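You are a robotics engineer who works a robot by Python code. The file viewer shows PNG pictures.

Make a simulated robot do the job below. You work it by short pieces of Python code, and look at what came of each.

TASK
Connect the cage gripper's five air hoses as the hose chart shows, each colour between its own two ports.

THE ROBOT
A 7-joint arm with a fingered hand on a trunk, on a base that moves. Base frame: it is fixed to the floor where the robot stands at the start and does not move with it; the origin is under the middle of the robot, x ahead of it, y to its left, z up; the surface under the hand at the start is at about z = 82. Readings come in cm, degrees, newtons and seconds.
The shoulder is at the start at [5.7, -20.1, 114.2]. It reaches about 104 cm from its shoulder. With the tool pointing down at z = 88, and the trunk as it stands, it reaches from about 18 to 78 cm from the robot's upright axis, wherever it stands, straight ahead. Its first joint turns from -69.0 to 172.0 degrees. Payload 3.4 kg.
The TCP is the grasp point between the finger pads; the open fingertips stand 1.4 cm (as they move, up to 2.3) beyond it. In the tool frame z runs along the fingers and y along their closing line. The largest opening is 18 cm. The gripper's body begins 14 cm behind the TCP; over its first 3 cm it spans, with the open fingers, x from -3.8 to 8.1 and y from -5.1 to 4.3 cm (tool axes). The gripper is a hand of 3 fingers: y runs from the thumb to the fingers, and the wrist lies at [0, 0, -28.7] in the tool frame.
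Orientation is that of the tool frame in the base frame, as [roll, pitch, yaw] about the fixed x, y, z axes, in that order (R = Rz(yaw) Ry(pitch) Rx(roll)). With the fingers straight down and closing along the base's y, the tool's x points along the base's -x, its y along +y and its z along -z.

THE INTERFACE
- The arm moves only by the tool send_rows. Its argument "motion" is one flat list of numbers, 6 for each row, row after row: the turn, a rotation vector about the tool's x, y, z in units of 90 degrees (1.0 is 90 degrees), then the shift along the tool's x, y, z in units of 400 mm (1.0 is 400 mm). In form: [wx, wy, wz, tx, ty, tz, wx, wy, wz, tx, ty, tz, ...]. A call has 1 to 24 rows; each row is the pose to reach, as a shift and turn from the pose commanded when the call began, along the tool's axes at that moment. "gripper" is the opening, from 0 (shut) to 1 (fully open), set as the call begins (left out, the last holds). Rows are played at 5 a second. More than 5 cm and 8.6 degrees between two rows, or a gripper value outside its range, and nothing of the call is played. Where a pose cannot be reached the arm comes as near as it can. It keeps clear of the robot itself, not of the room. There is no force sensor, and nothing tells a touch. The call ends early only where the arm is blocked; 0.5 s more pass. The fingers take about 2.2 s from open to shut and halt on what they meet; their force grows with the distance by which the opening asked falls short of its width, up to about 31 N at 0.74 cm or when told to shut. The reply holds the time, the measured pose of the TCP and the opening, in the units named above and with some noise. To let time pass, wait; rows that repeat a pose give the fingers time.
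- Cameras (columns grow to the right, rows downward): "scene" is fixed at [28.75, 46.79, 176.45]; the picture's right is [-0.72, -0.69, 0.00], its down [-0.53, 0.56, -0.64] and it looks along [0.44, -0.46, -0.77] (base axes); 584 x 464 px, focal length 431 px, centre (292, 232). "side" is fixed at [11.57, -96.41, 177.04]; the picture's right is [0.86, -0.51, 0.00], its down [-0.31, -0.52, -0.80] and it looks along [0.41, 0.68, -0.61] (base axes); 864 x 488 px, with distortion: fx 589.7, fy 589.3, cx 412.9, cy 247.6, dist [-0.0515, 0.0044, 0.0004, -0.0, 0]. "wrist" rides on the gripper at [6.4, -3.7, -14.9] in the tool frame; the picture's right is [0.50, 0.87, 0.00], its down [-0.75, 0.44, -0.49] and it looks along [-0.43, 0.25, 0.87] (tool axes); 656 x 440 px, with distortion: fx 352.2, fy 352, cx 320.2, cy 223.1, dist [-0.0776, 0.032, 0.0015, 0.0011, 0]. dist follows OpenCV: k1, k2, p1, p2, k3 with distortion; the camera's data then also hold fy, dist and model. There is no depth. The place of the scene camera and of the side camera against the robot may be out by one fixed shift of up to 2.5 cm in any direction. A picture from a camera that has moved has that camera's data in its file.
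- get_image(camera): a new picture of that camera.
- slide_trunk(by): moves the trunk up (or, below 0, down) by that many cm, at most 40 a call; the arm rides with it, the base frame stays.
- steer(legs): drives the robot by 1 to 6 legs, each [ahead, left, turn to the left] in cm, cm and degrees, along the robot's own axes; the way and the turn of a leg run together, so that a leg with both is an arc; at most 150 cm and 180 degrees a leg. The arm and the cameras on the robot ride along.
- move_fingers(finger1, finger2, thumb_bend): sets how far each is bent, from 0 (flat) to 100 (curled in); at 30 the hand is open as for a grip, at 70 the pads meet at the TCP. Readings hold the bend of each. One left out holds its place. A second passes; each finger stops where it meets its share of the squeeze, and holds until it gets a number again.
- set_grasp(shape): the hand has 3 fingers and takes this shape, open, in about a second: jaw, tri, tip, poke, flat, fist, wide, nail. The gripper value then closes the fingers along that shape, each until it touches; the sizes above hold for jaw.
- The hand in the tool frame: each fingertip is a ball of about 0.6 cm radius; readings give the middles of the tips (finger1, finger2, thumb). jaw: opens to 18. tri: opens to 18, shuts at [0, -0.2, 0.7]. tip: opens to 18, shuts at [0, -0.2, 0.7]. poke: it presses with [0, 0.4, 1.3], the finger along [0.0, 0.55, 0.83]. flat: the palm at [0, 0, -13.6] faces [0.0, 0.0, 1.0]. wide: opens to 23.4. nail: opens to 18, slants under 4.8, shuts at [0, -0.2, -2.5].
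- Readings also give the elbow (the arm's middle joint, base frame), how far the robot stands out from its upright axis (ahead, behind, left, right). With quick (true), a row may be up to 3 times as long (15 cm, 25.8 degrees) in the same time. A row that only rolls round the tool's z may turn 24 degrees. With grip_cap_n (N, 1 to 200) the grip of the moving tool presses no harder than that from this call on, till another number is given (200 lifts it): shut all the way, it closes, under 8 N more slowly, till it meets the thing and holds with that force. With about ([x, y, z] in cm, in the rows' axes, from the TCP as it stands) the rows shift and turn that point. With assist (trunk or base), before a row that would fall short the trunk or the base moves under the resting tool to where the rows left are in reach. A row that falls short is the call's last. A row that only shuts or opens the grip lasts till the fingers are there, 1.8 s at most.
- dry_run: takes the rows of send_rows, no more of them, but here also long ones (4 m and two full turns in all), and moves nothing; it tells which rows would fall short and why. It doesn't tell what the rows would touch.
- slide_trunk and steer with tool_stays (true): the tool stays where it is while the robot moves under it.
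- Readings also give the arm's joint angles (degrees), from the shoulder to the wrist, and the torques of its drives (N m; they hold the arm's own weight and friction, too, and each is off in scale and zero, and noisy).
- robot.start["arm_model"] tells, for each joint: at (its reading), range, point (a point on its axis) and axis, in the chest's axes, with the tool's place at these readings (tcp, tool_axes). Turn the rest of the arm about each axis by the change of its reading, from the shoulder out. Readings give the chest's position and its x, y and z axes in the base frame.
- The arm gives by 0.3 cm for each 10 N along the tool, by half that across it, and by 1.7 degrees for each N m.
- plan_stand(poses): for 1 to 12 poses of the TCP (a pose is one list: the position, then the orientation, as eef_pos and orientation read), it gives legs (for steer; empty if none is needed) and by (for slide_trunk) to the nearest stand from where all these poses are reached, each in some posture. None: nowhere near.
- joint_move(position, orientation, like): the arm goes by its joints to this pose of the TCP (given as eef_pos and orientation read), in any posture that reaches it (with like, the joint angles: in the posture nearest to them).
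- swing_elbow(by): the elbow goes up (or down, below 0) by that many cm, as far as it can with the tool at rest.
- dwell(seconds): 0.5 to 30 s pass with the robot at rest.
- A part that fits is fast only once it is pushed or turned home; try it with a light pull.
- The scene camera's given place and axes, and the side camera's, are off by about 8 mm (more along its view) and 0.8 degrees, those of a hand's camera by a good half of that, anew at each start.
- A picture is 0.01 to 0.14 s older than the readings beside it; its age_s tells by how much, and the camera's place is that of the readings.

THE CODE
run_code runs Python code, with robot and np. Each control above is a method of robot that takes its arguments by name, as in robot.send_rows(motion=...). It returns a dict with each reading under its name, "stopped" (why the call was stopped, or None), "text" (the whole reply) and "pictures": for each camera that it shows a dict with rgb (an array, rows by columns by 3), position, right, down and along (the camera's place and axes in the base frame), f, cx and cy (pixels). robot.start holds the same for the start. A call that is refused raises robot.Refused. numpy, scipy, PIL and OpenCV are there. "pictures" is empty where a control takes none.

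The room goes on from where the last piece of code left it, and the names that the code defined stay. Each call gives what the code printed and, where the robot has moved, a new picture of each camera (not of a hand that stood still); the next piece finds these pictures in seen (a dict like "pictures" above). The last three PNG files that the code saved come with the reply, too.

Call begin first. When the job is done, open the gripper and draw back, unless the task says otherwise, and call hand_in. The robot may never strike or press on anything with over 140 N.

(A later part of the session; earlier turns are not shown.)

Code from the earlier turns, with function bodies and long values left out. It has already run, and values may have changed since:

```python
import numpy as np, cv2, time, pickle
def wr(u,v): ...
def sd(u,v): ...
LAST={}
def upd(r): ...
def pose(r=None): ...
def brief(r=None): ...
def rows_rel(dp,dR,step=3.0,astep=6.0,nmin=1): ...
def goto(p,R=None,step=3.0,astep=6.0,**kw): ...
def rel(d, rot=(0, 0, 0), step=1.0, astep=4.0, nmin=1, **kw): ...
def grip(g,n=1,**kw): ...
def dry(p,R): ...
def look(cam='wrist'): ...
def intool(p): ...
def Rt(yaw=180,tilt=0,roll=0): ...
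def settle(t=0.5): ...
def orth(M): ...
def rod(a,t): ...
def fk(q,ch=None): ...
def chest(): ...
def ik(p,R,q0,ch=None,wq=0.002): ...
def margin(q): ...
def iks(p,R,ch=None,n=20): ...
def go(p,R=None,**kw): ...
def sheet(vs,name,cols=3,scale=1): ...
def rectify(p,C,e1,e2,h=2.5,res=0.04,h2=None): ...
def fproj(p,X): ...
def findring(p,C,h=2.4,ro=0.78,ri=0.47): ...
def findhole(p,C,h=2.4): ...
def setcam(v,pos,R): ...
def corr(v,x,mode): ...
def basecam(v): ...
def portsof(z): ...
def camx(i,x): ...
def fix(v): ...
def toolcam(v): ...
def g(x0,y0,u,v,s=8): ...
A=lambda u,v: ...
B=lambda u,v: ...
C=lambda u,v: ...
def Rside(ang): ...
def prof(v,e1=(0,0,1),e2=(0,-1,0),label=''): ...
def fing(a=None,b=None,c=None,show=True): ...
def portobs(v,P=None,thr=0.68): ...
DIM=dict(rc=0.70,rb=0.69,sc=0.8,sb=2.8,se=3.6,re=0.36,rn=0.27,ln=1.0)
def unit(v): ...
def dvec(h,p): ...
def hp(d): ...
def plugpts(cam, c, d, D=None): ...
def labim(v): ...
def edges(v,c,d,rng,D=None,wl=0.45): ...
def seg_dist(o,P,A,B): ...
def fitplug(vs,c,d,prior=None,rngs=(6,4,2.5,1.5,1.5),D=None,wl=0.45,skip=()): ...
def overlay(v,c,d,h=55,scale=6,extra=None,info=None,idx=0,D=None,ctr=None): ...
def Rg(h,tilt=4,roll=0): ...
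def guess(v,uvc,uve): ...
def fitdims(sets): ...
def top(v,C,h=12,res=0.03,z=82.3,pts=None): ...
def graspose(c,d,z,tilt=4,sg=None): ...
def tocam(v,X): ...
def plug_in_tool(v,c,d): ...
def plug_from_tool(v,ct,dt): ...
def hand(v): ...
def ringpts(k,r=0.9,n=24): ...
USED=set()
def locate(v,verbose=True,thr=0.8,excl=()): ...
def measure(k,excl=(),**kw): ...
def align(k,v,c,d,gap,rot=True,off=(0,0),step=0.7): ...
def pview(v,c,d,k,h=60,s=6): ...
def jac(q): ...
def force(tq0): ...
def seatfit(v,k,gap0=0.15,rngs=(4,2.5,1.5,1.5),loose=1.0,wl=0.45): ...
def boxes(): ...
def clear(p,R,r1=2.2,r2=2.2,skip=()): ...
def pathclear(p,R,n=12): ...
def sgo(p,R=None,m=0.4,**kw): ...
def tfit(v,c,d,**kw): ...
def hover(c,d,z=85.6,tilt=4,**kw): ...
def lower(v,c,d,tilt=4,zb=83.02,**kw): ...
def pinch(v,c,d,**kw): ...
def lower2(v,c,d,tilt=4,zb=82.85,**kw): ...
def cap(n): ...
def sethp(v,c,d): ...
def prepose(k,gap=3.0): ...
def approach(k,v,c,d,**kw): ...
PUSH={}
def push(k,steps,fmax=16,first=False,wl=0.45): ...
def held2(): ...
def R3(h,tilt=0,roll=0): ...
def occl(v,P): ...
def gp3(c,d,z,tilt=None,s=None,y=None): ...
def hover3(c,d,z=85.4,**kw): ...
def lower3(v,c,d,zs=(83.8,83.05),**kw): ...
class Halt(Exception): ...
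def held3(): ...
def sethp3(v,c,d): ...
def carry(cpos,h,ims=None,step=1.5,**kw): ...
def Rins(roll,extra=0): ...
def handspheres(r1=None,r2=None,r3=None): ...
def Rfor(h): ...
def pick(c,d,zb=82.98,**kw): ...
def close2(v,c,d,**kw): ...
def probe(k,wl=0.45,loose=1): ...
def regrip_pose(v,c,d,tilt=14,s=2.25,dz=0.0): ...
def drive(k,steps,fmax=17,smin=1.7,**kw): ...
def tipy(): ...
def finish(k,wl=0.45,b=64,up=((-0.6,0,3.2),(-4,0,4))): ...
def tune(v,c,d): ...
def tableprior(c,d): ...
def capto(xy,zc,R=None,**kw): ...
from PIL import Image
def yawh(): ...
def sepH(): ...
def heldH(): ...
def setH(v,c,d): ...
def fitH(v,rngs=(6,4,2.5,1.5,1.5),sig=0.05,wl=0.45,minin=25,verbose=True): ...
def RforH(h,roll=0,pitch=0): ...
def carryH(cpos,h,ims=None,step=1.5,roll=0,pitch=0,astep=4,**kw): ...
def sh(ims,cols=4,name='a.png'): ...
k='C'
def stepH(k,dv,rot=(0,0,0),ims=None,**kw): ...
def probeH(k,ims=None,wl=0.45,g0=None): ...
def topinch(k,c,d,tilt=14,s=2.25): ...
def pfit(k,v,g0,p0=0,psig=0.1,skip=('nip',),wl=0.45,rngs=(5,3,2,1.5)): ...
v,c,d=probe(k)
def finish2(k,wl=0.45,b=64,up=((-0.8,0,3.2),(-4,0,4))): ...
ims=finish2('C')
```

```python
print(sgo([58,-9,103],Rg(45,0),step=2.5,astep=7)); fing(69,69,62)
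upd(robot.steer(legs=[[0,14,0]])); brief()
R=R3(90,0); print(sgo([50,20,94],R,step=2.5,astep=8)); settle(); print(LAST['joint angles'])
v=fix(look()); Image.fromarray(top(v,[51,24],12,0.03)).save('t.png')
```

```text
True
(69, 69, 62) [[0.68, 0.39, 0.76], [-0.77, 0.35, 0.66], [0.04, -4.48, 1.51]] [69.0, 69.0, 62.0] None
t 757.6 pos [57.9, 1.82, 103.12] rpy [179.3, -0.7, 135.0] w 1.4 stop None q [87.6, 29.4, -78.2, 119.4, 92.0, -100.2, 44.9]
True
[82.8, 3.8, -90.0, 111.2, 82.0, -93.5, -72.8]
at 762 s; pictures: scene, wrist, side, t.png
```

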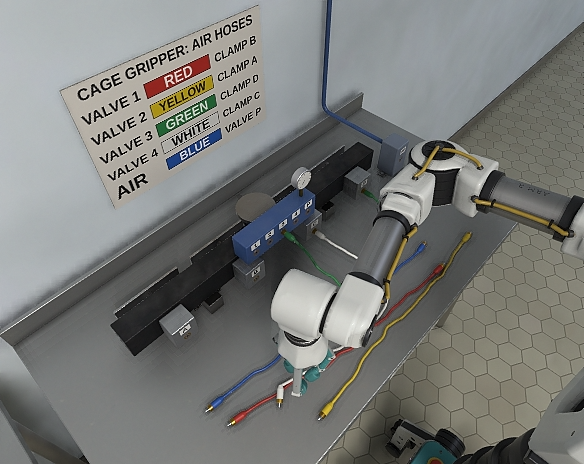

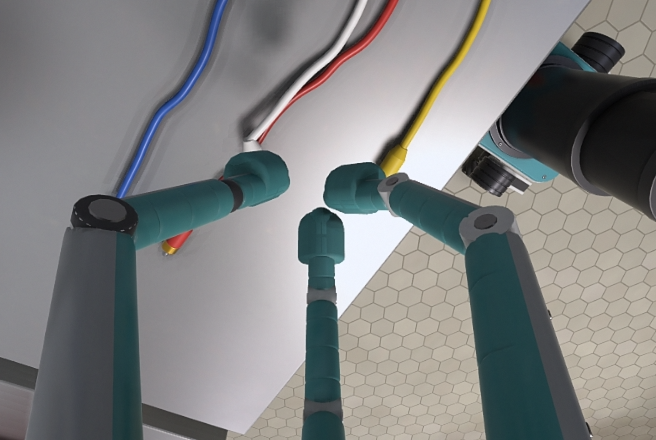

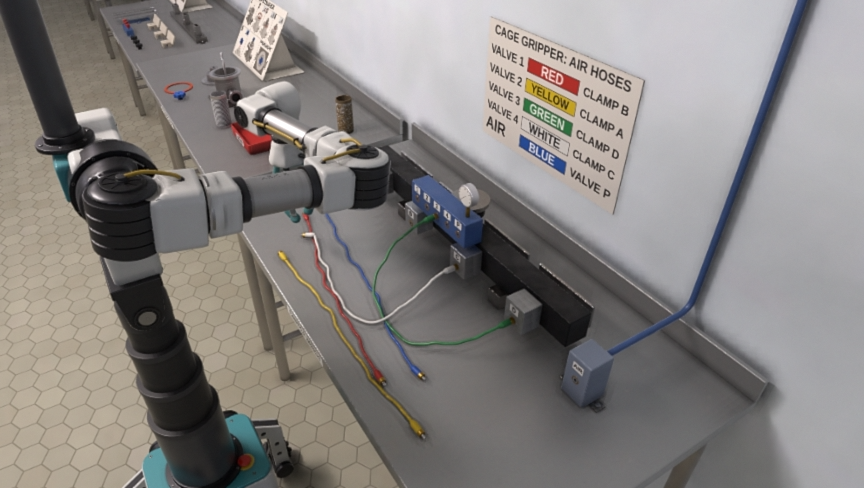

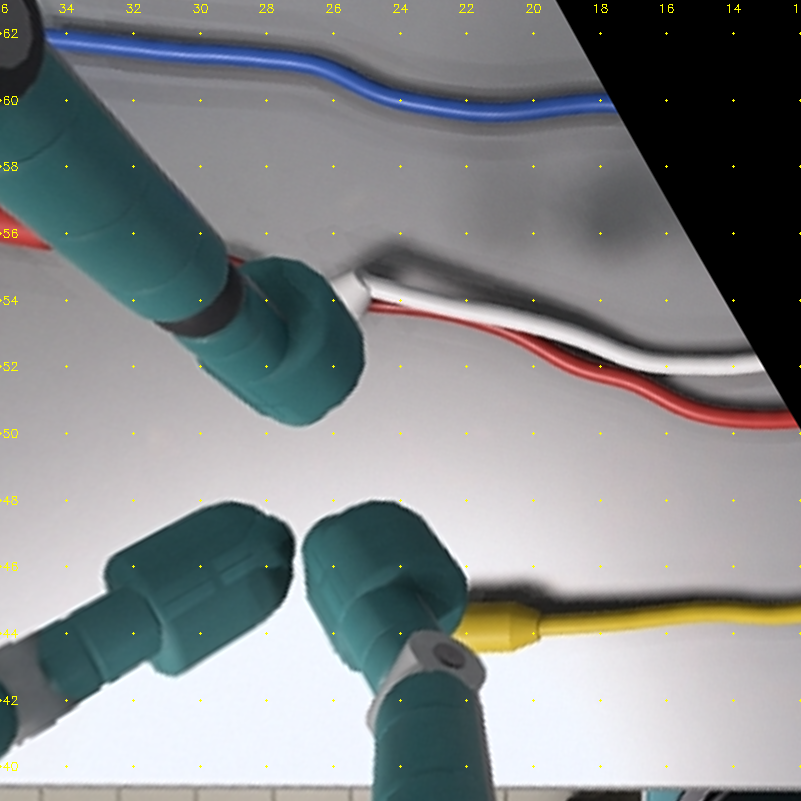

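```python
print({k_:LAST[k_] for k_ in LAST if 'base' in k_.lower()})
print(sgo([55,25,90],R3(100,0),step=2.5,astep=8)); settle(); v1=fix(look())
print(sgo([53.5,19.5,88],R3(90,0),step=2.5,astep=8)); settle(); v=fix(look()); print(LAST['fingertips'])
sheet([top(v1,[53,24],8,0.025),top(v,[53,24],8,0.025)],'t.png',2)
Image.fromarray(v1['rgb']).save('a.png')
```

```text
{}
True
True
[[0.68, 0.39, 0.76], [-0.77, 0.35, 0.66], [-0.04, -2.36, 0.86]]
at 766 s; pictures: scene, wrist, side, t.png, a.png
```

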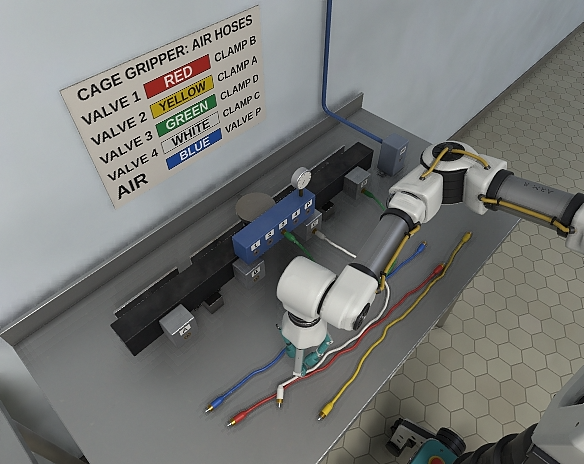

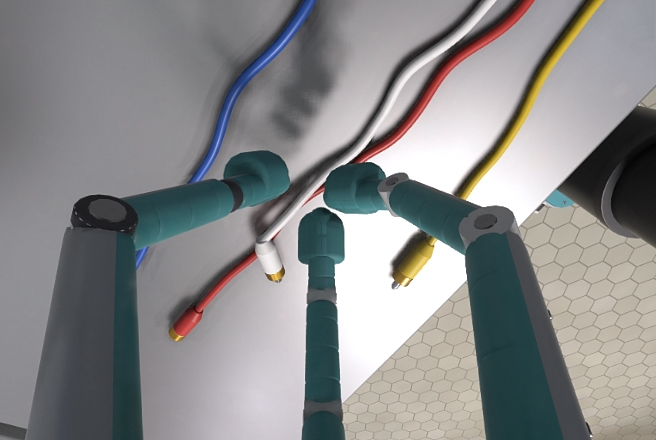

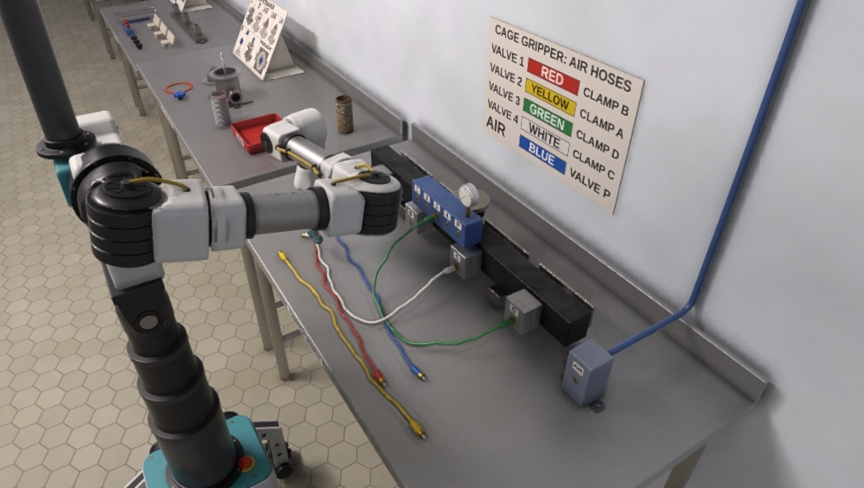

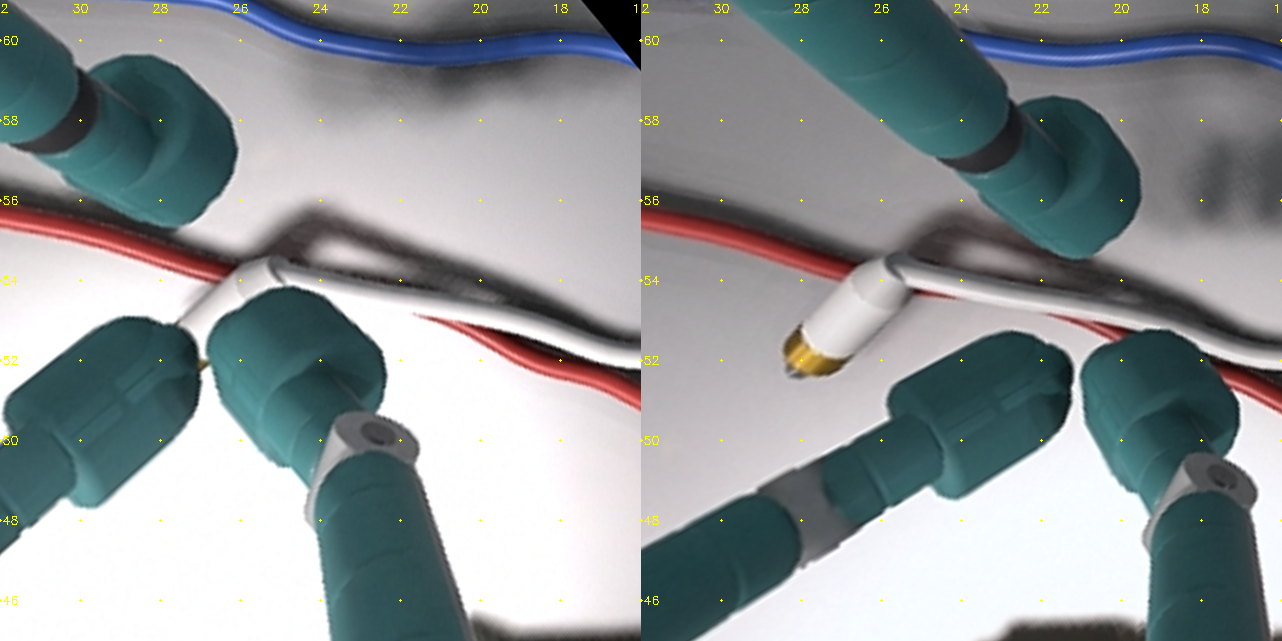

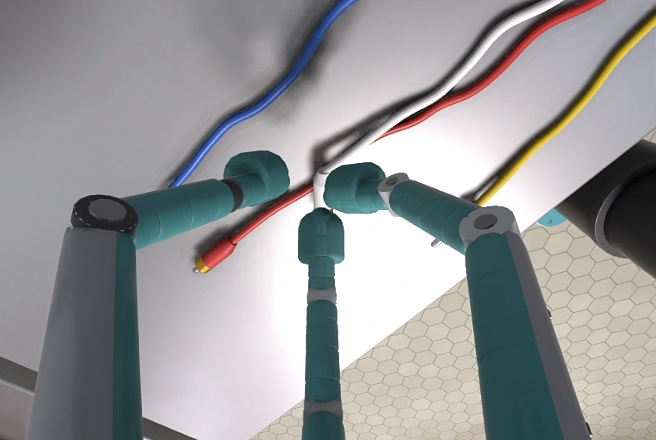

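```python
print(sgo([55.5,22.5,88],R3(135,0),step=2.5,astep=8)); settle(); v2=fix(look()); print(LAST['joint angles'])
c0=np.array([51.9,27.6,82.7]); d0=dvec(135,-20)
c,d,info=fitplug([v,v2],c0,d0,lambda c,d:np.array([(c[2]-82.7)/0.5]),skip=('nip',),rngs=(9,6,4,2.5,1.5)); print(c,hp(d),info['inl'],info['n'],c-3.6*d)
sh([overlay(v,c,d,60,5),overlay(v2,c,d,60,5)])
```

```text
True
[81.7, 2.7, -96.1, 100.2, 79.1, -85.6, -126.2]
[51.843 27.924 82.537] [128.759 -11.432] 77 85 [54.052 25.172 83.25 ]
at 769 s; pictures: scene, wrist, side, a.png
```

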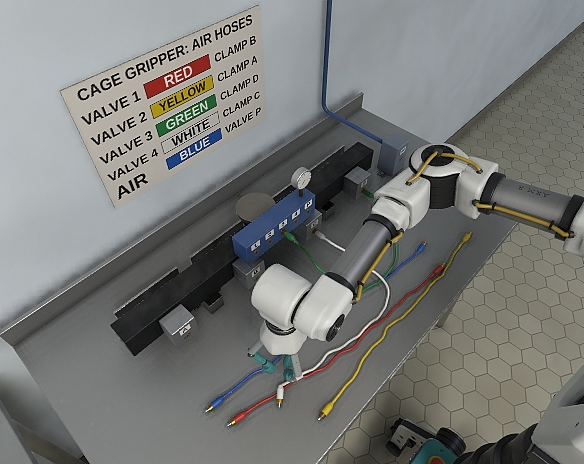

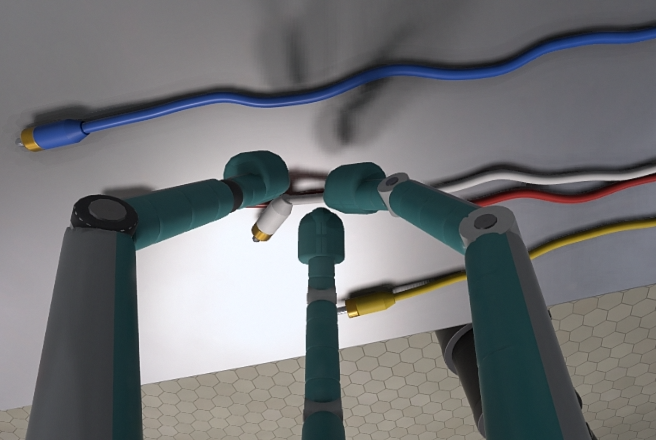

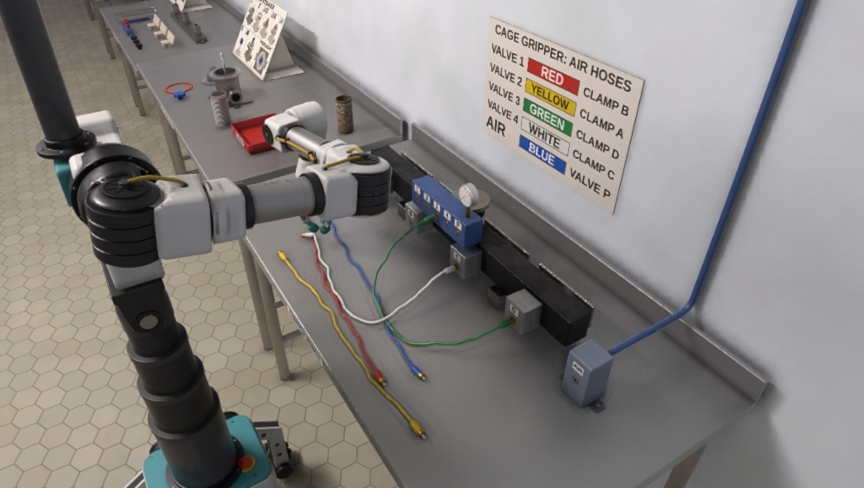

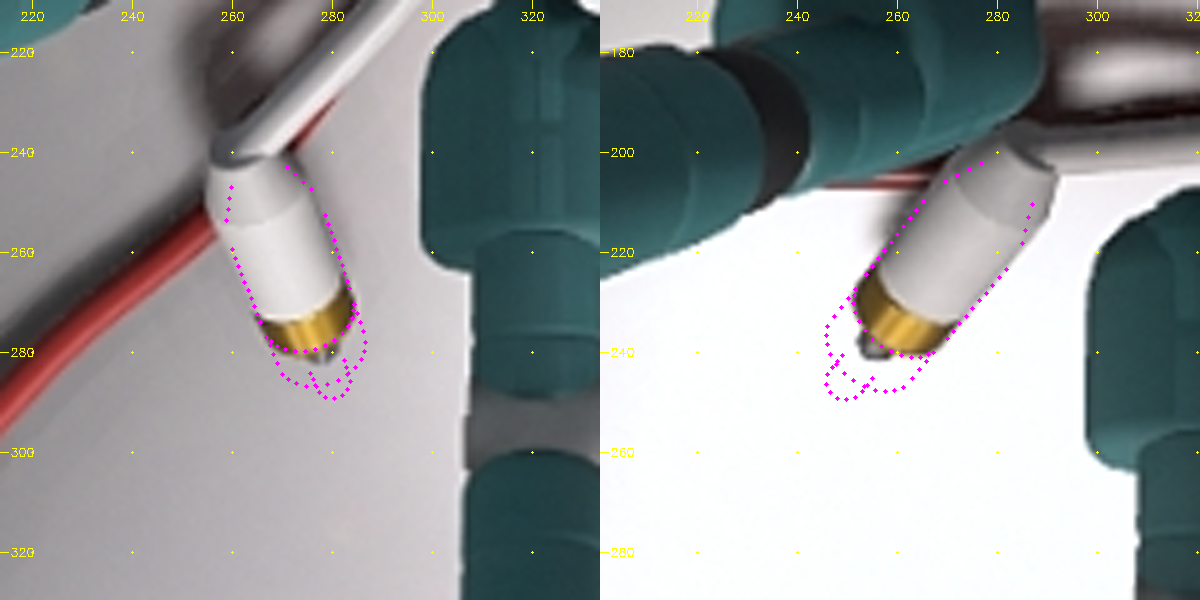

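```python
c0=c-0.75*d
c,d,info=fitplug([v,v2],c0,dvec(129,-16),lambda c,d:np.array([(c[2]-82.7)/0.5]),skip=('nip',),rngs=(4,2.5,1.5,1.5)); print(c,hp(d),info['inl'],info['n'],c-3.6*d)
sh([overlay(v,c,d,60,5),overlay(v2,c,d,60,5)])
```

```text
[52.333 27.306 82.736] [130.016 -13.421] 101 118 [54.585 24.624 83.572]
at 769 s; pictures: a.png
```

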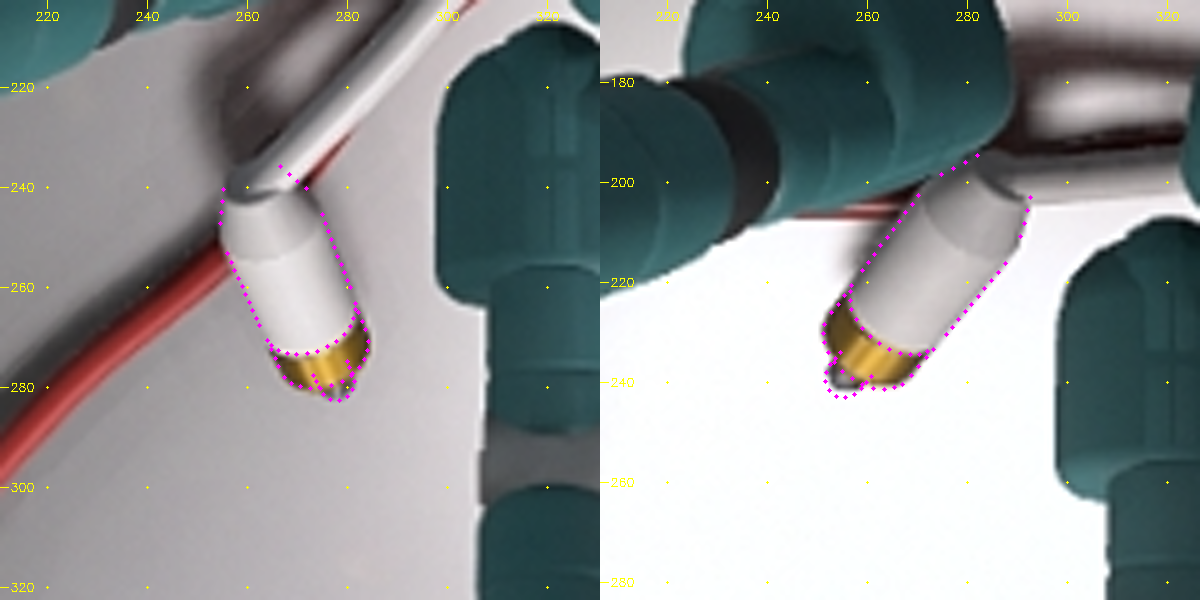

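```python
fing(69,69,60); ims=[]
S3=1.8; T3=-8; Y3=-1.22
def free_fit(v,c,d,zs=0.1,ps=0.05,**kw):
    c0,d0=c.copy(),d.copy()
    c,d,info=fitplug([v],c,d,lambda c,d:np.array([(c[2]-c0[2])/zs,(d[2]-d0[2])/ps]),skip=('nip',),rngs=(3,2,1.5,1.5)); print('plug',np.round(c,2),np.round(hp(d),1),info['inl'],info['n'],'tool',[np.round(a,2) for a in plug_in_tool(v,c,d)]); return c,d
p,R=gp3(c,d,85.5); print(sgo(p,R,step=1.2)); settle(); v=fix(look()); c,d=free_fit(v,c,d); ims.append(overlay(v,c,d,70,4))
for z in (84.1,83.35):
    p,R=gp3(c,d,z); rel(p-hand(v)[0],step=0.5); settle(); v=fix(look()); c,d=free_fit(v,c,d); ims.append(overlay(v,c,d,70,4)); print(LAST['fingertips'],LAST['joint torques'][:4])
sh(ims)
```

```text
(69, 69, 60) [[0.68, 0.39, 0.76], [-0.77, 0.35, 0.66], [0.0, -2.94, 0.81]] [69.0, 69.0, 60.0] None
True
plug [52.43 27.25 82.94] [130.7 -16.7] 57 59 tool [array([-2.08, -1.28,  2.94]), array([-0.99,  0.01,  0.15])]
plug [52.38 27.16 83.04] [130.9 -18. ] 56 58 tool [array([-1.87, -1.31,  1.53]), array([-0.98,  0.01,  0.17])]
[[0.68, 0.39, 0.76], [-0.77, 0.35, 0.66], [0.0, -2.94, 0.81]] [19.48, -2.33, 9.42, 1.41]
plug [52.47 27.11 83.08] [131.1 -18.4] 52 54 tool [array([-1.72, -1.15,  0.85]), array([-0.98,  0.02,  0.18])]
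[[0.68, 0.39, 0.76], [-0.77, 0.35, 0.66], [0.0, -2.94, 0.81]] [19.46, -2.32, 9.3, 1.6]
at 775 s; pictures: scene, wrist, side, a.png
```

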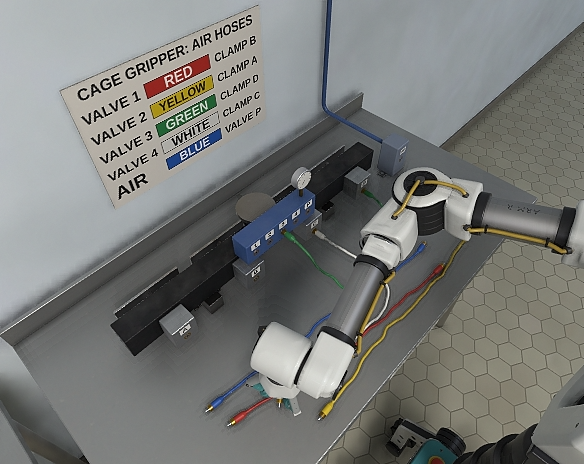

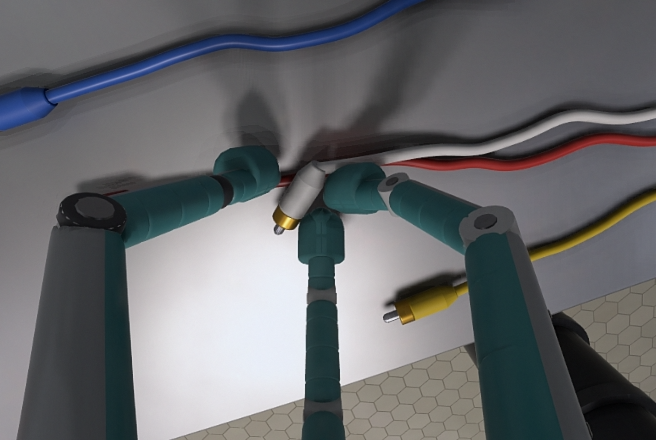

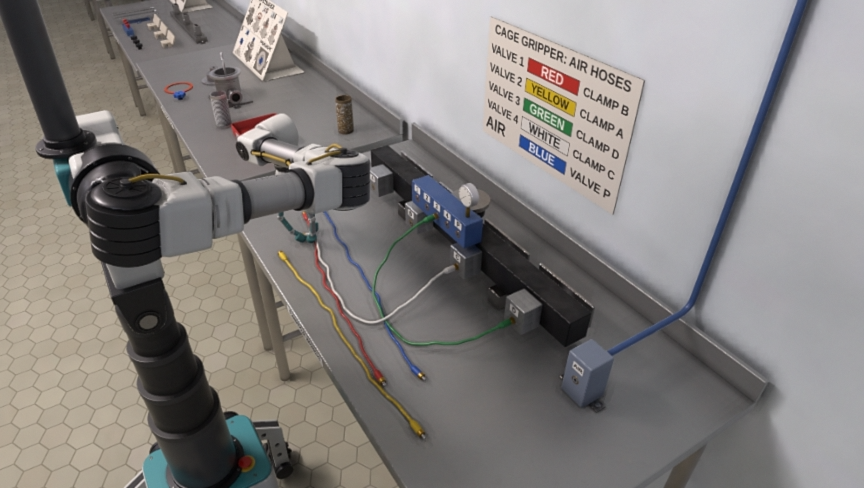

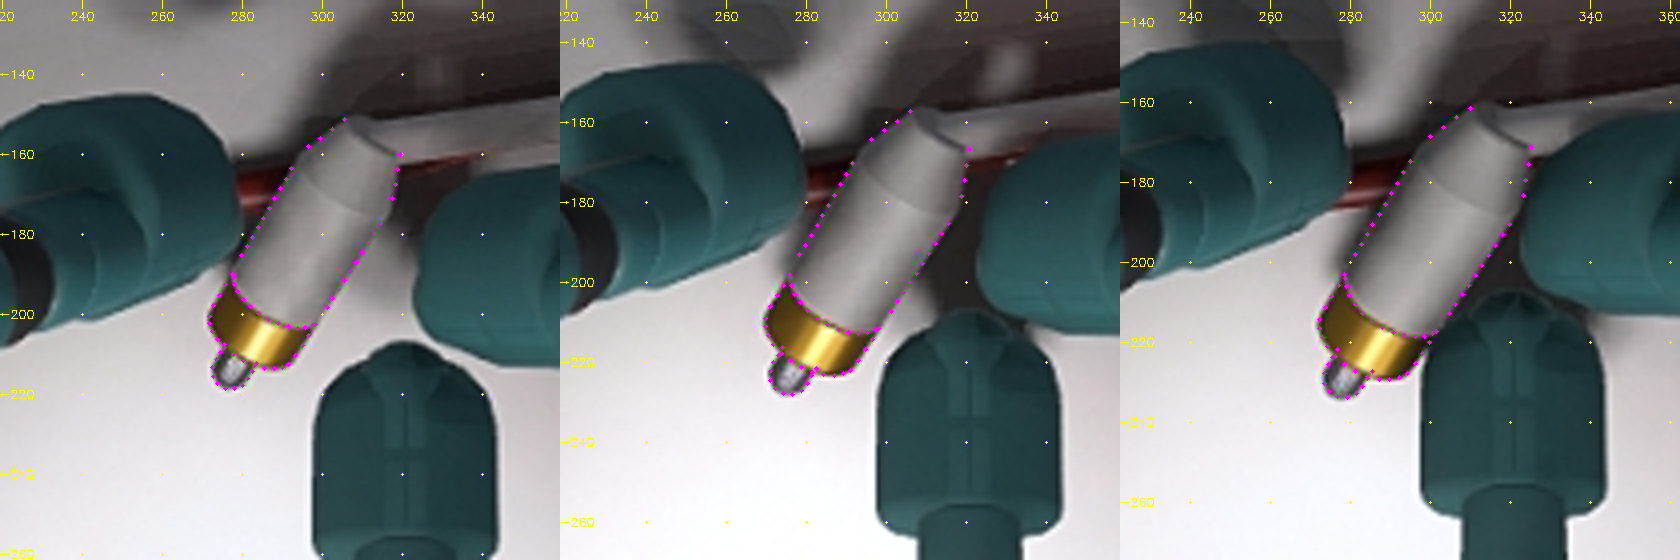

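```python
DIM.update(rb=0.70,re=0.405); ims=[]
t,R=hand(v); rel(R@np.array([0,-0.15,0]),step=0.2)
fing(71,71,70); settle(); print(LAST['fingertips'],sepH())
v=fix(look()); c,d=free_fit(v,c-[0,0,0.2],d,zs=0.2,ps=0.1); setH(v,c,d); ims.append(overlay(v,c,d,70,3))
try:
    rel([0,0,1.2],step=0.5); settle(); v=fix(look()); c,d=fitH(v); ims.append(overlay(v,c,d,70,3))
    rel([0,0,2],step=1); settle(); v=fix(look()); c,d=fitH(v); ims.append(overlay(v,c,d,70,3))
except Halt as e: print('HALT',e)
sh(ims)
```

```text
(71, 71, 70) [[0.47, 0.5, 0.7], [-0.56, 0.63, 0.71], [0.03, -1.44, 0.98]] [70.0, 70.0, 69.0] None
[[0.5, 0.4, 0.74], [-0.48, 0.38, 0.66], [-0.05, -1.61, 1.04]] 2.0
plug [52.14 26.91 82.9 ] [134.8 -12.4] 19 24 tool [array([-1.84, -0.63,  1.  ]), array([-0.99,  0.08,  0.08])]
  grip in tool [-1.843 -0.625  0.999] [-0.994  0.082  0.075] joint [ 1.735 -0.92   0.728]
t 779.2 in hand c [-1.9  -0.73  1.05] jt [ 1.69 -0.69  0.73] yaw/tilt -0.6 5.2 | world [52.24 27.12 83.92] hp [129.5 -13.3] inl 25 27 sep 2.00
t 780.5 in hand c [-1.91 -0.73  1.07] jt [ 1.67 -0.68  0.73] yaw/tilt -0.8 5.4 | world [52.21 27.16 85.98] hp [129.2 -13.5] inl 26 28 sep 2.00
at 780 s; pictures: scene, wrist, side, a.png
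```

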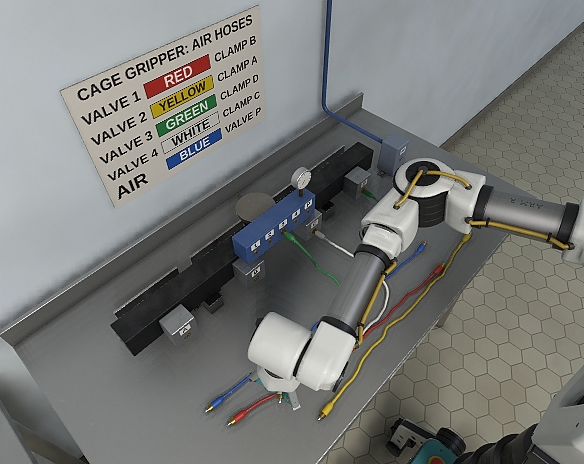

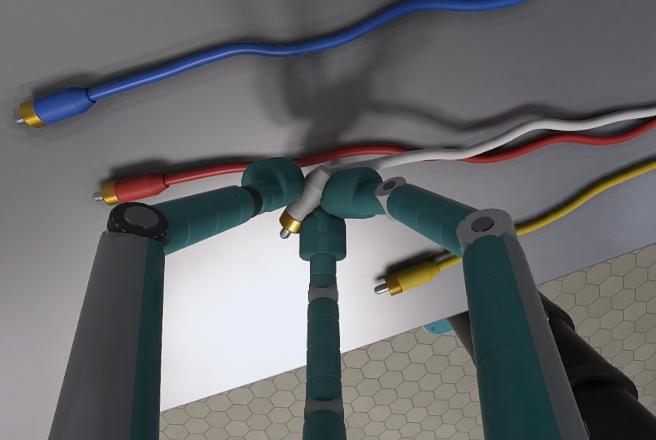

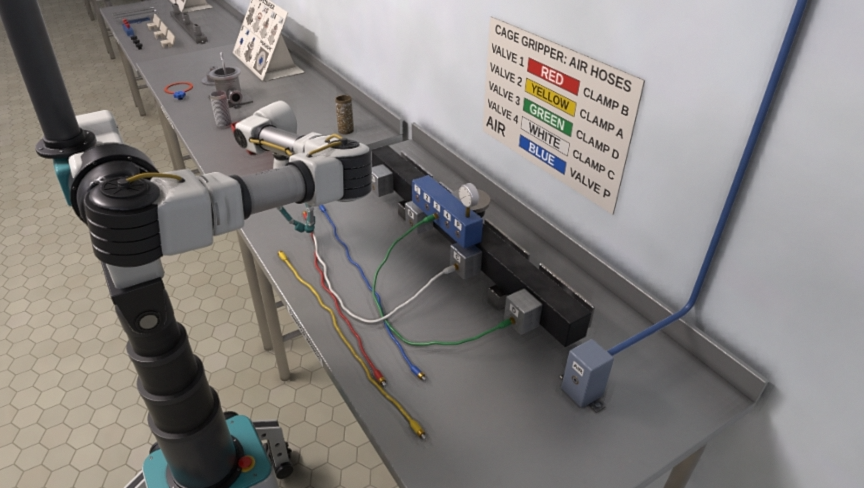

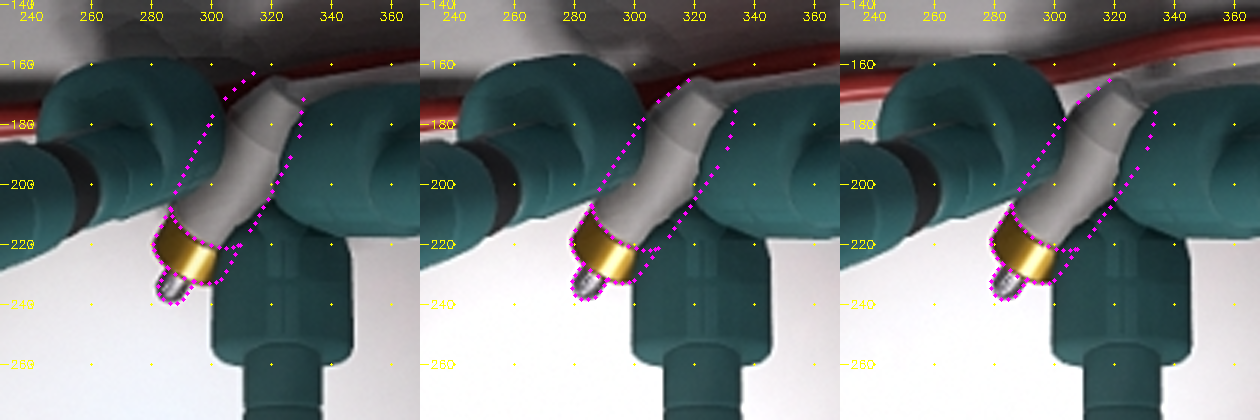

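```python
ims=[]; full=[]
try:
    for p,h in (([55.5,28.3,86],90),([60,27,86],55),([66,23,86],25)):
        v,c,d=carryH(p,h,ims,astep=6,minin=12); full.append(v['rgb'])
except Halt as e: print('HALT',e)
sh(full,2)
```

```text
t 782.4 in hand c [-1.9  -0.74  1.06] jt [ 1.68 -0.67  0.73] yaw/tilt -1.2 5.3 | world [55.4  28.07 86.06] hp [89.7  0.5] inl 29 29 sep 2.00
t 784.1 in hand c [-1.9  -0.74  1.05] jt [ 1.69 -0.67  0.73] yaw/tilt -1.1 5.2 | world [59.95 27.02 86.07] hp [55.5  0. ] inl 28 28 sep 1.98
t 785.9 in hand c [-1.88 -0.76  1.01] jt [ 1.71 -0.66  0.74] yaw/tilt -1.6 4.3 | world [65.92 22.86 86.08] hp [24.3  1.1] inl 28 30 sep 1.98
at 786 s; pictures: scene, wrist, side, a.png
```

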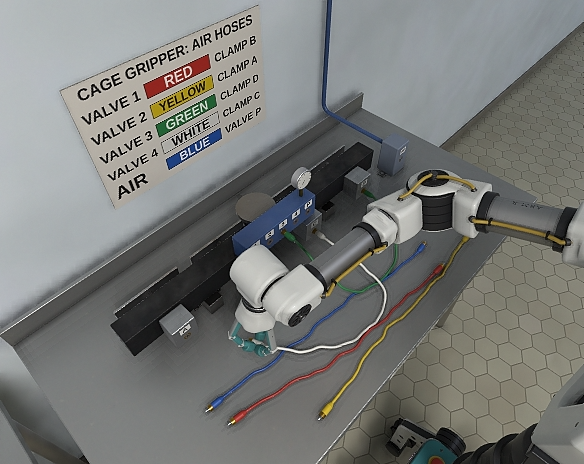

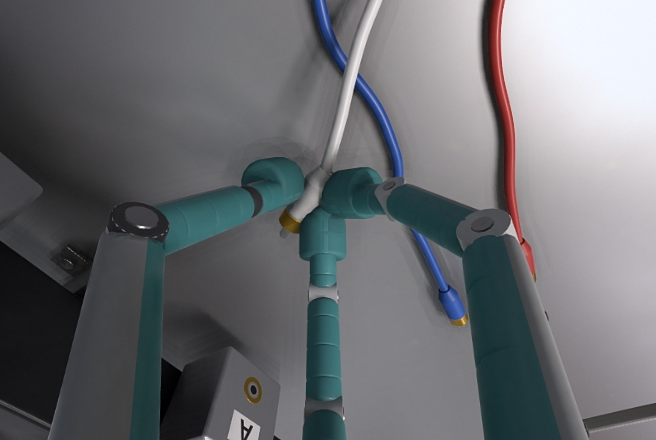

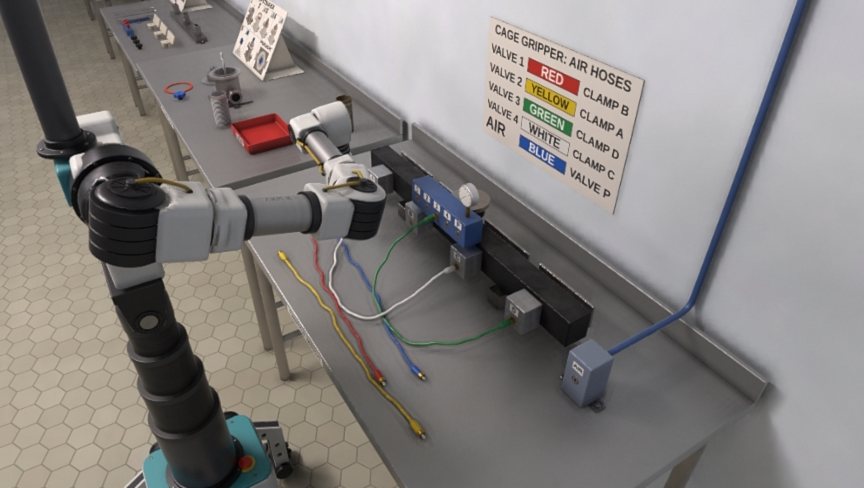

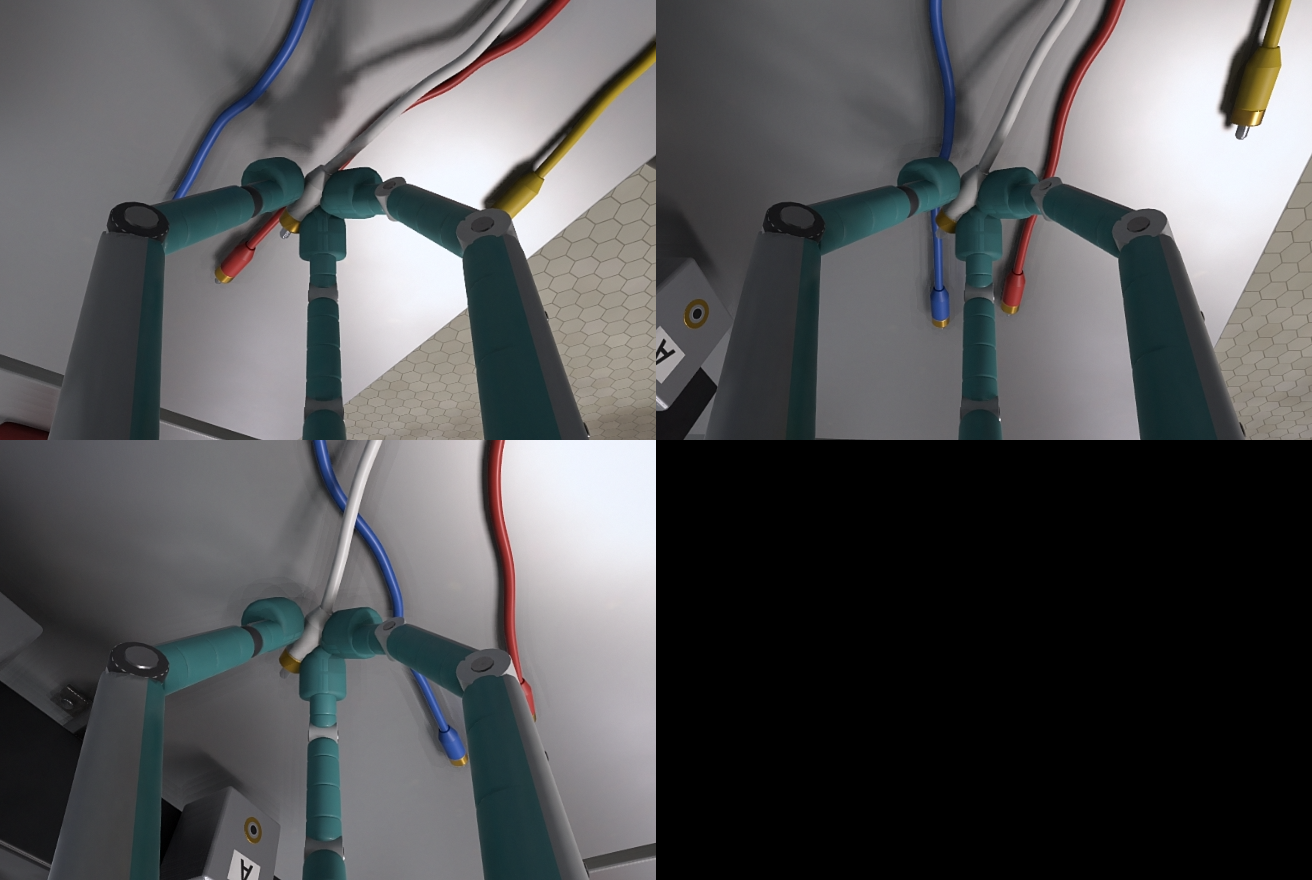

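```python
ims=[]; full=[]
try:
    v,c,d=carryH([68.5,22.5,85.5],42,ims,minin=12)
    tq0=np.array(LAST['joint torques'])
    v,c,d=carryH([68.5,22.5,83.6],42,ims,step=0.8,minin=12); full.append(v['rgb'])
    rel([0,0,83.0-c[2]],step=0.3); settle(); print(force(tq0)[:3])
    fing(69,69,65); fing(69,69,60); settle(); v=fix(look()); full.append(v['rgb'])
    rel([0,0,3],step=0.8); settle(); v=fix(look()); full.append(v['rgb'])
except Halt as e: print('HALT',e)
sh(full,2)
```

```text
t 787.5 in hand c [-1.89 -0.76  1.04] jt [ 1.69 -0.66  0.73] yaw/tilt -1.5 4.9 | world [68.51 22.45 85.28] hp [42.2 -0.6] inl 28 29 sep 1.98
t 788.4 in hand c [-1.91 -0.74  1.08] jt [ 1.68 -0.68  0.73] yaw/tilt -0.9 5.6 | world [68.38 22.55 83.82] hp [42.8 -0.9] inl 28 29 sep 1.98
[-0.385 -0.339 -0.597]
(69, 69, 65) [[0.71, 0.46, 0.64], [-0.8, 0.37, 0.7], [0.02, -1.76, 0.75]] [69.0, 69.0, 65.0] None
(69, 69, 60) [[0.71, 0.46, 0.64], [-0.8, 0.37, 0.7], [0.03, -2.89, 0.82]] [69.0, 69.0, 60.0] None
at 795 s; pictures: scene, wrist, side, a.png
```

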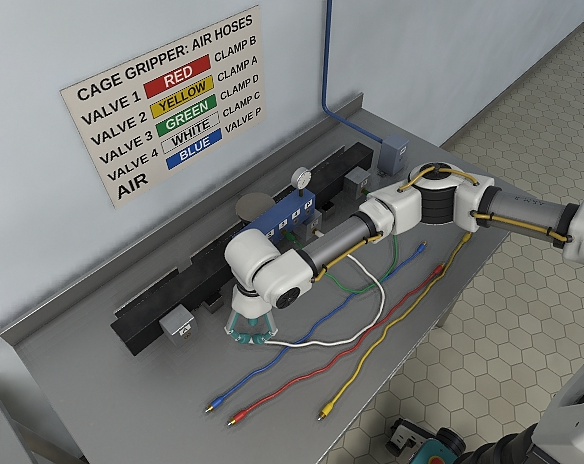

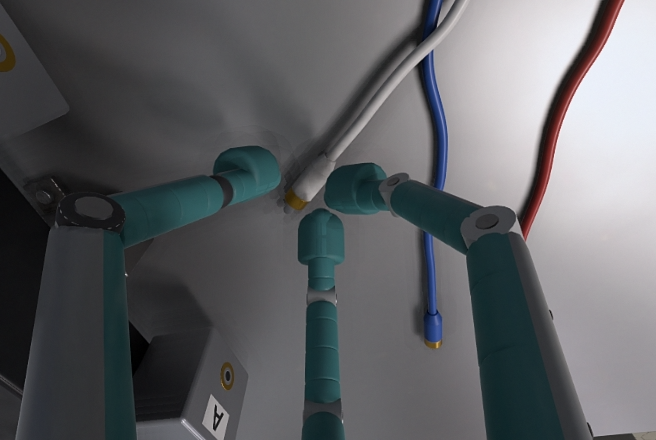

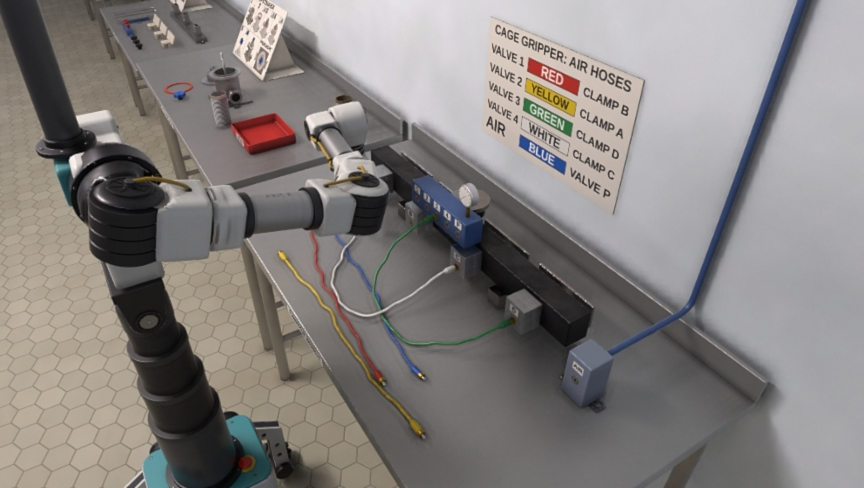

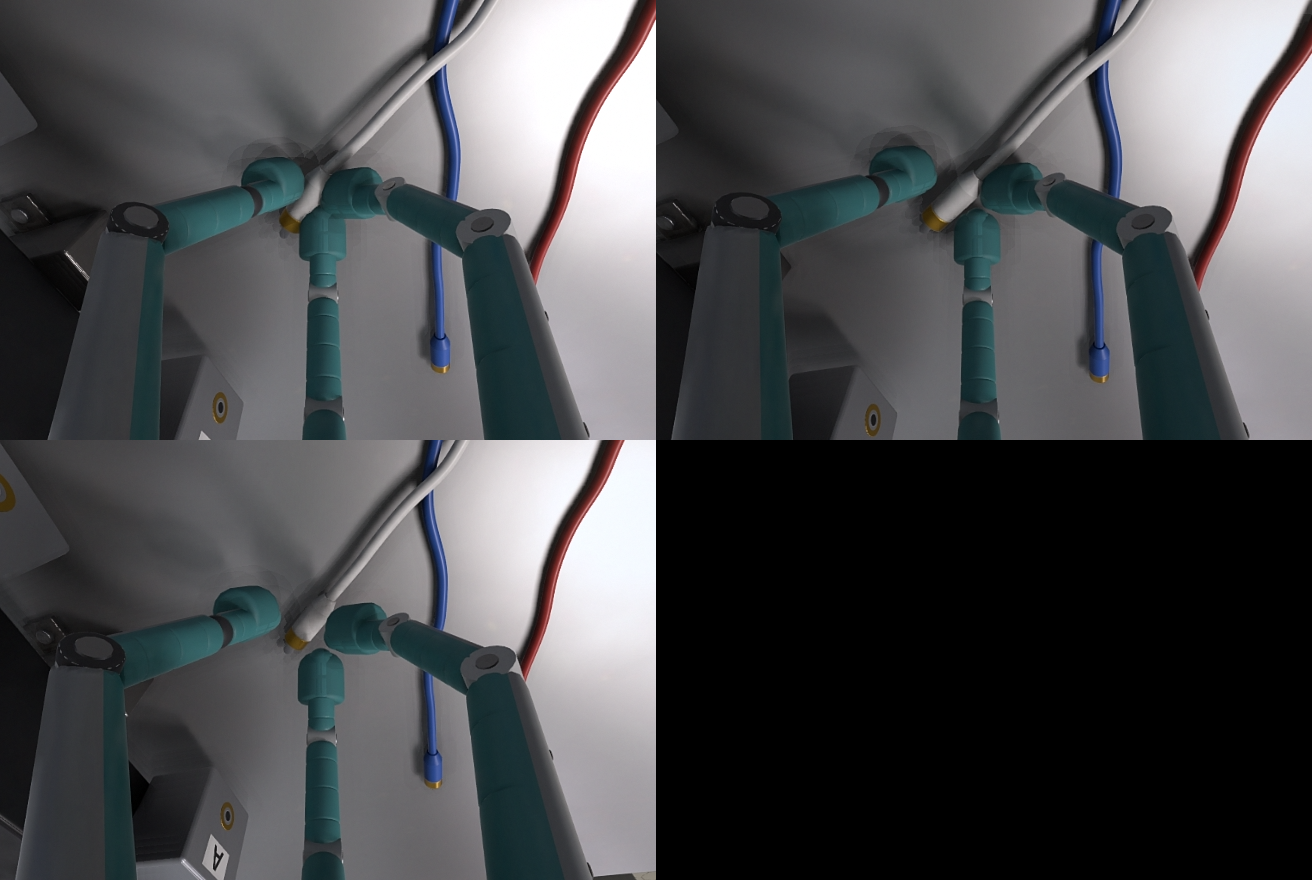

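```python
DIM.update(rb=0.685,re=0.39)
c,d=guess(v,(292,207),(327,160)); c,d=tfit(v,c,d)
S3=4.7; T3=0; Y3=-1.0
fing(69,69,62); ims=[]
v,c,d=hover3(c,d); ims.append(overlay(v,c,d,70,4))
v,c,d=lower3(v,c,d,zs=(83.7,82.88)); ims.append(overlay(v,c,d,70,4))
sh(ims)
```

```text
table plug [68.693 23.112 82.668] [37.316 -0.847] inl 54 56
(69, 69, 62) [[0.71, 0.46, 0.64], [-0.8, 0.37, 0.7], [0.03, -2.39, 0.68]] [69.0, 69.0, 62.0] None
table plug [68.638 23.156 82.683] [37.589 -0.705] inl 54 54
table plug [68.663 23.12  82.685] [37.176 -0.9  ] inl 58 58
  in tool (array([-4.707, -1.035,  1.755]), array([-1.   , -0.007,  0.015])) tcp [64.301 21.072 84.443] [22.49, -2.55, 8.9, 2.69] [[0.71, 0.46, 0.64], [-0.8, 0.37, 0.7], [0.03, -2.39, 0.68]]
table plug [68.654 23.106 82.674] [37.251 -1.002] inl 50 50
  in tool (array([-4.66 , -0.943,  0.903]), array([-1.   , -0.005,  0.016])) tcp [64.384 21.017 83.582] [22.48, -3.07, 8.71, 2.64] [[0.71, 0.46, 0.64], [-0.8, 0.37, 0.7], [0.03, -2.39, 0.68]]
at 801 s; pictures: scene, wrist, side, a.png
```

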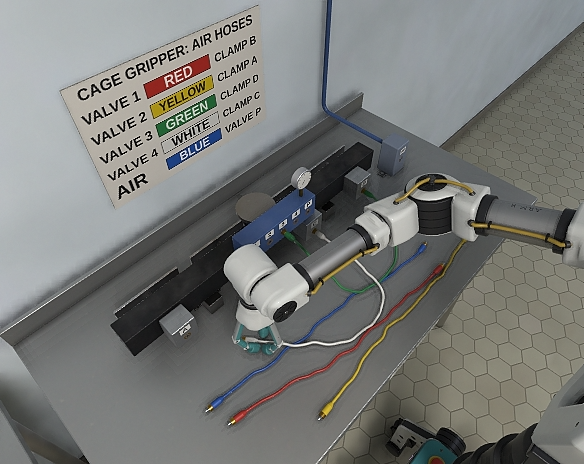

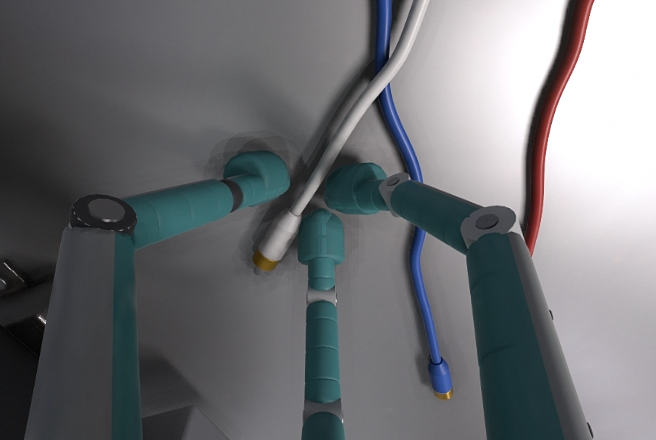

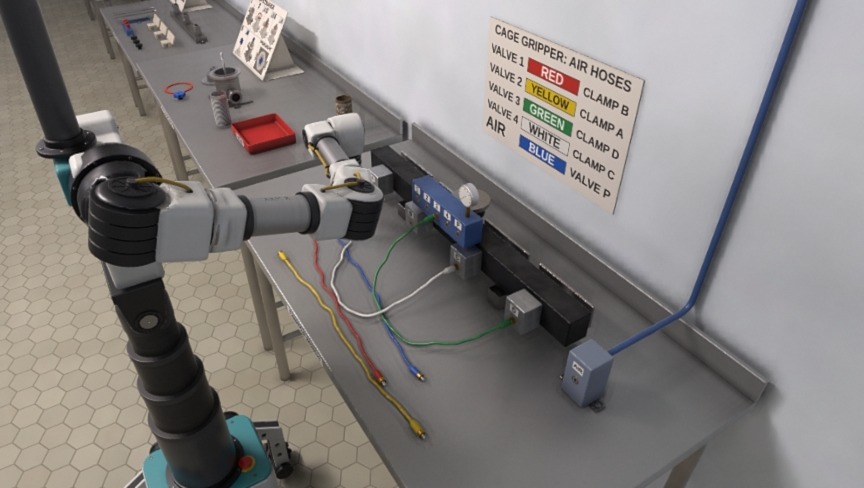

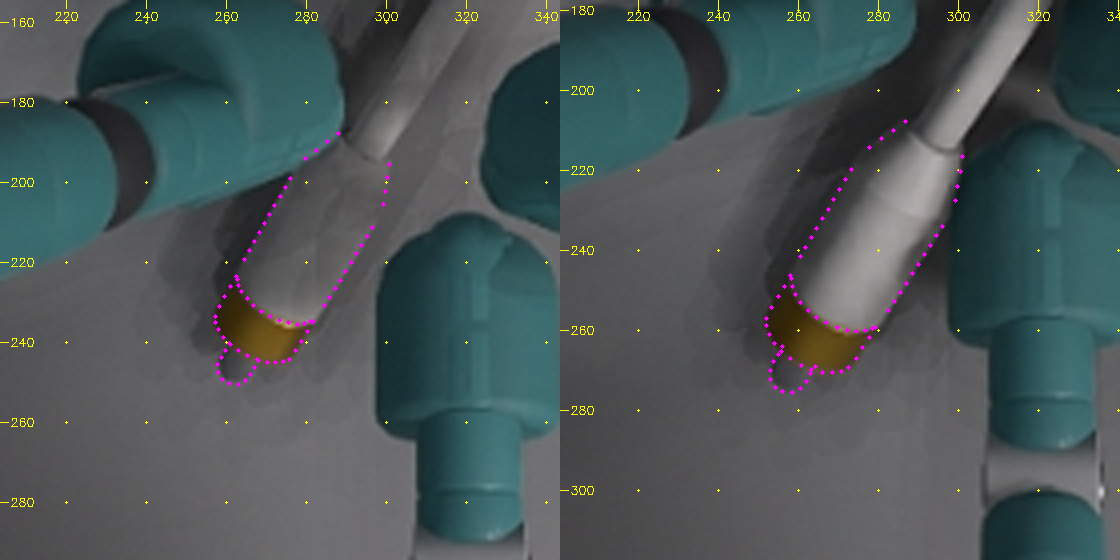

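```python
def closeH(v,c,d,shift=0.22):
    t,R=hand(v); rel(R@np.array([0,-shift,0]),step=0.2); settle()
    fing(71,71,71); settle(); print(LAST['fingertips'],'sep %.2f'%sepH())
    if not heldH(): raise Halt('no grip')
    v=fix(look()); c,d=tfit(v,c,d); setH(v,c,d); return v,c,d
ims=[]
try:
    v,c,d=closeH(v,c,d); h=hp(d)[0]
    v,c,d=carryH(c+[0,0,0.8],h,ims,step=0.4)
    v,c,d=carryH(c+[0,0,3],h,ims,step=1)
    v,c,d=carryH([67.5,18,91],30,ims,pitch=10)
    v,c,d=carryH([68,12,96],20,ims,pitch=12)
except Halt as e: print('HALT',e)
sh(ims)
```

```text
(71, 71, 71) [[0.5, 0.52, 0.56], [-0.52, 0.46, 0.7], [0.01, -1.1, 0.9]] [70.0, 70.0, 69.0] None
[[0.5, 0.52, 0.56], [-0.52, 0.46, 0.7], [0.01, -1.1, 0.9]] sep 1.59
table plug [68.372 23.526 82.677] [46.749 -0.207] inl 24 33
  grip in tool [-4.709 -0.269  0.94 ] [-0.987  0.161  0.003] joint [-1.156 -0.849  0.931]
t 804.8 in hand c [-4.75 -0.4   1.51] jt [-1.19 -0.37  0.92] yaw/tilt -0.3 9.5 | world [68.41 23.45 82.83] hp [37.1 -9.6] inl 49 49 sep 1.59
t 808.0 in hand c [-4.7  -0.6   1.42] jt [-1.15 -0.38  0.91] yaw/tilt -3.6 8.1 | world [68.29 23.21 85.97] hp [43.4  1.6] inl 50 52 sep 1.59
t 810.0 in hand c [-4.72 -0.67  1.44] jt [-1.17 -0.41  0.91] yaw/tilt -4.2 8.5 | world [67.5  18.07 90.96] hp [29.6  9.3] inl 45 45 sep 1.62
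t 811.7 in hand c [-4.7  -0.63  1.32] jt [-1.13 -0.42  0.91] yaw/tilt -3.4 6.5 | world [67.97 11.81 96.11] hp [20.9 14.3] inl 50 53 sep 1.64
at 812 s; pictures: scene, wrist, side, a.png
```

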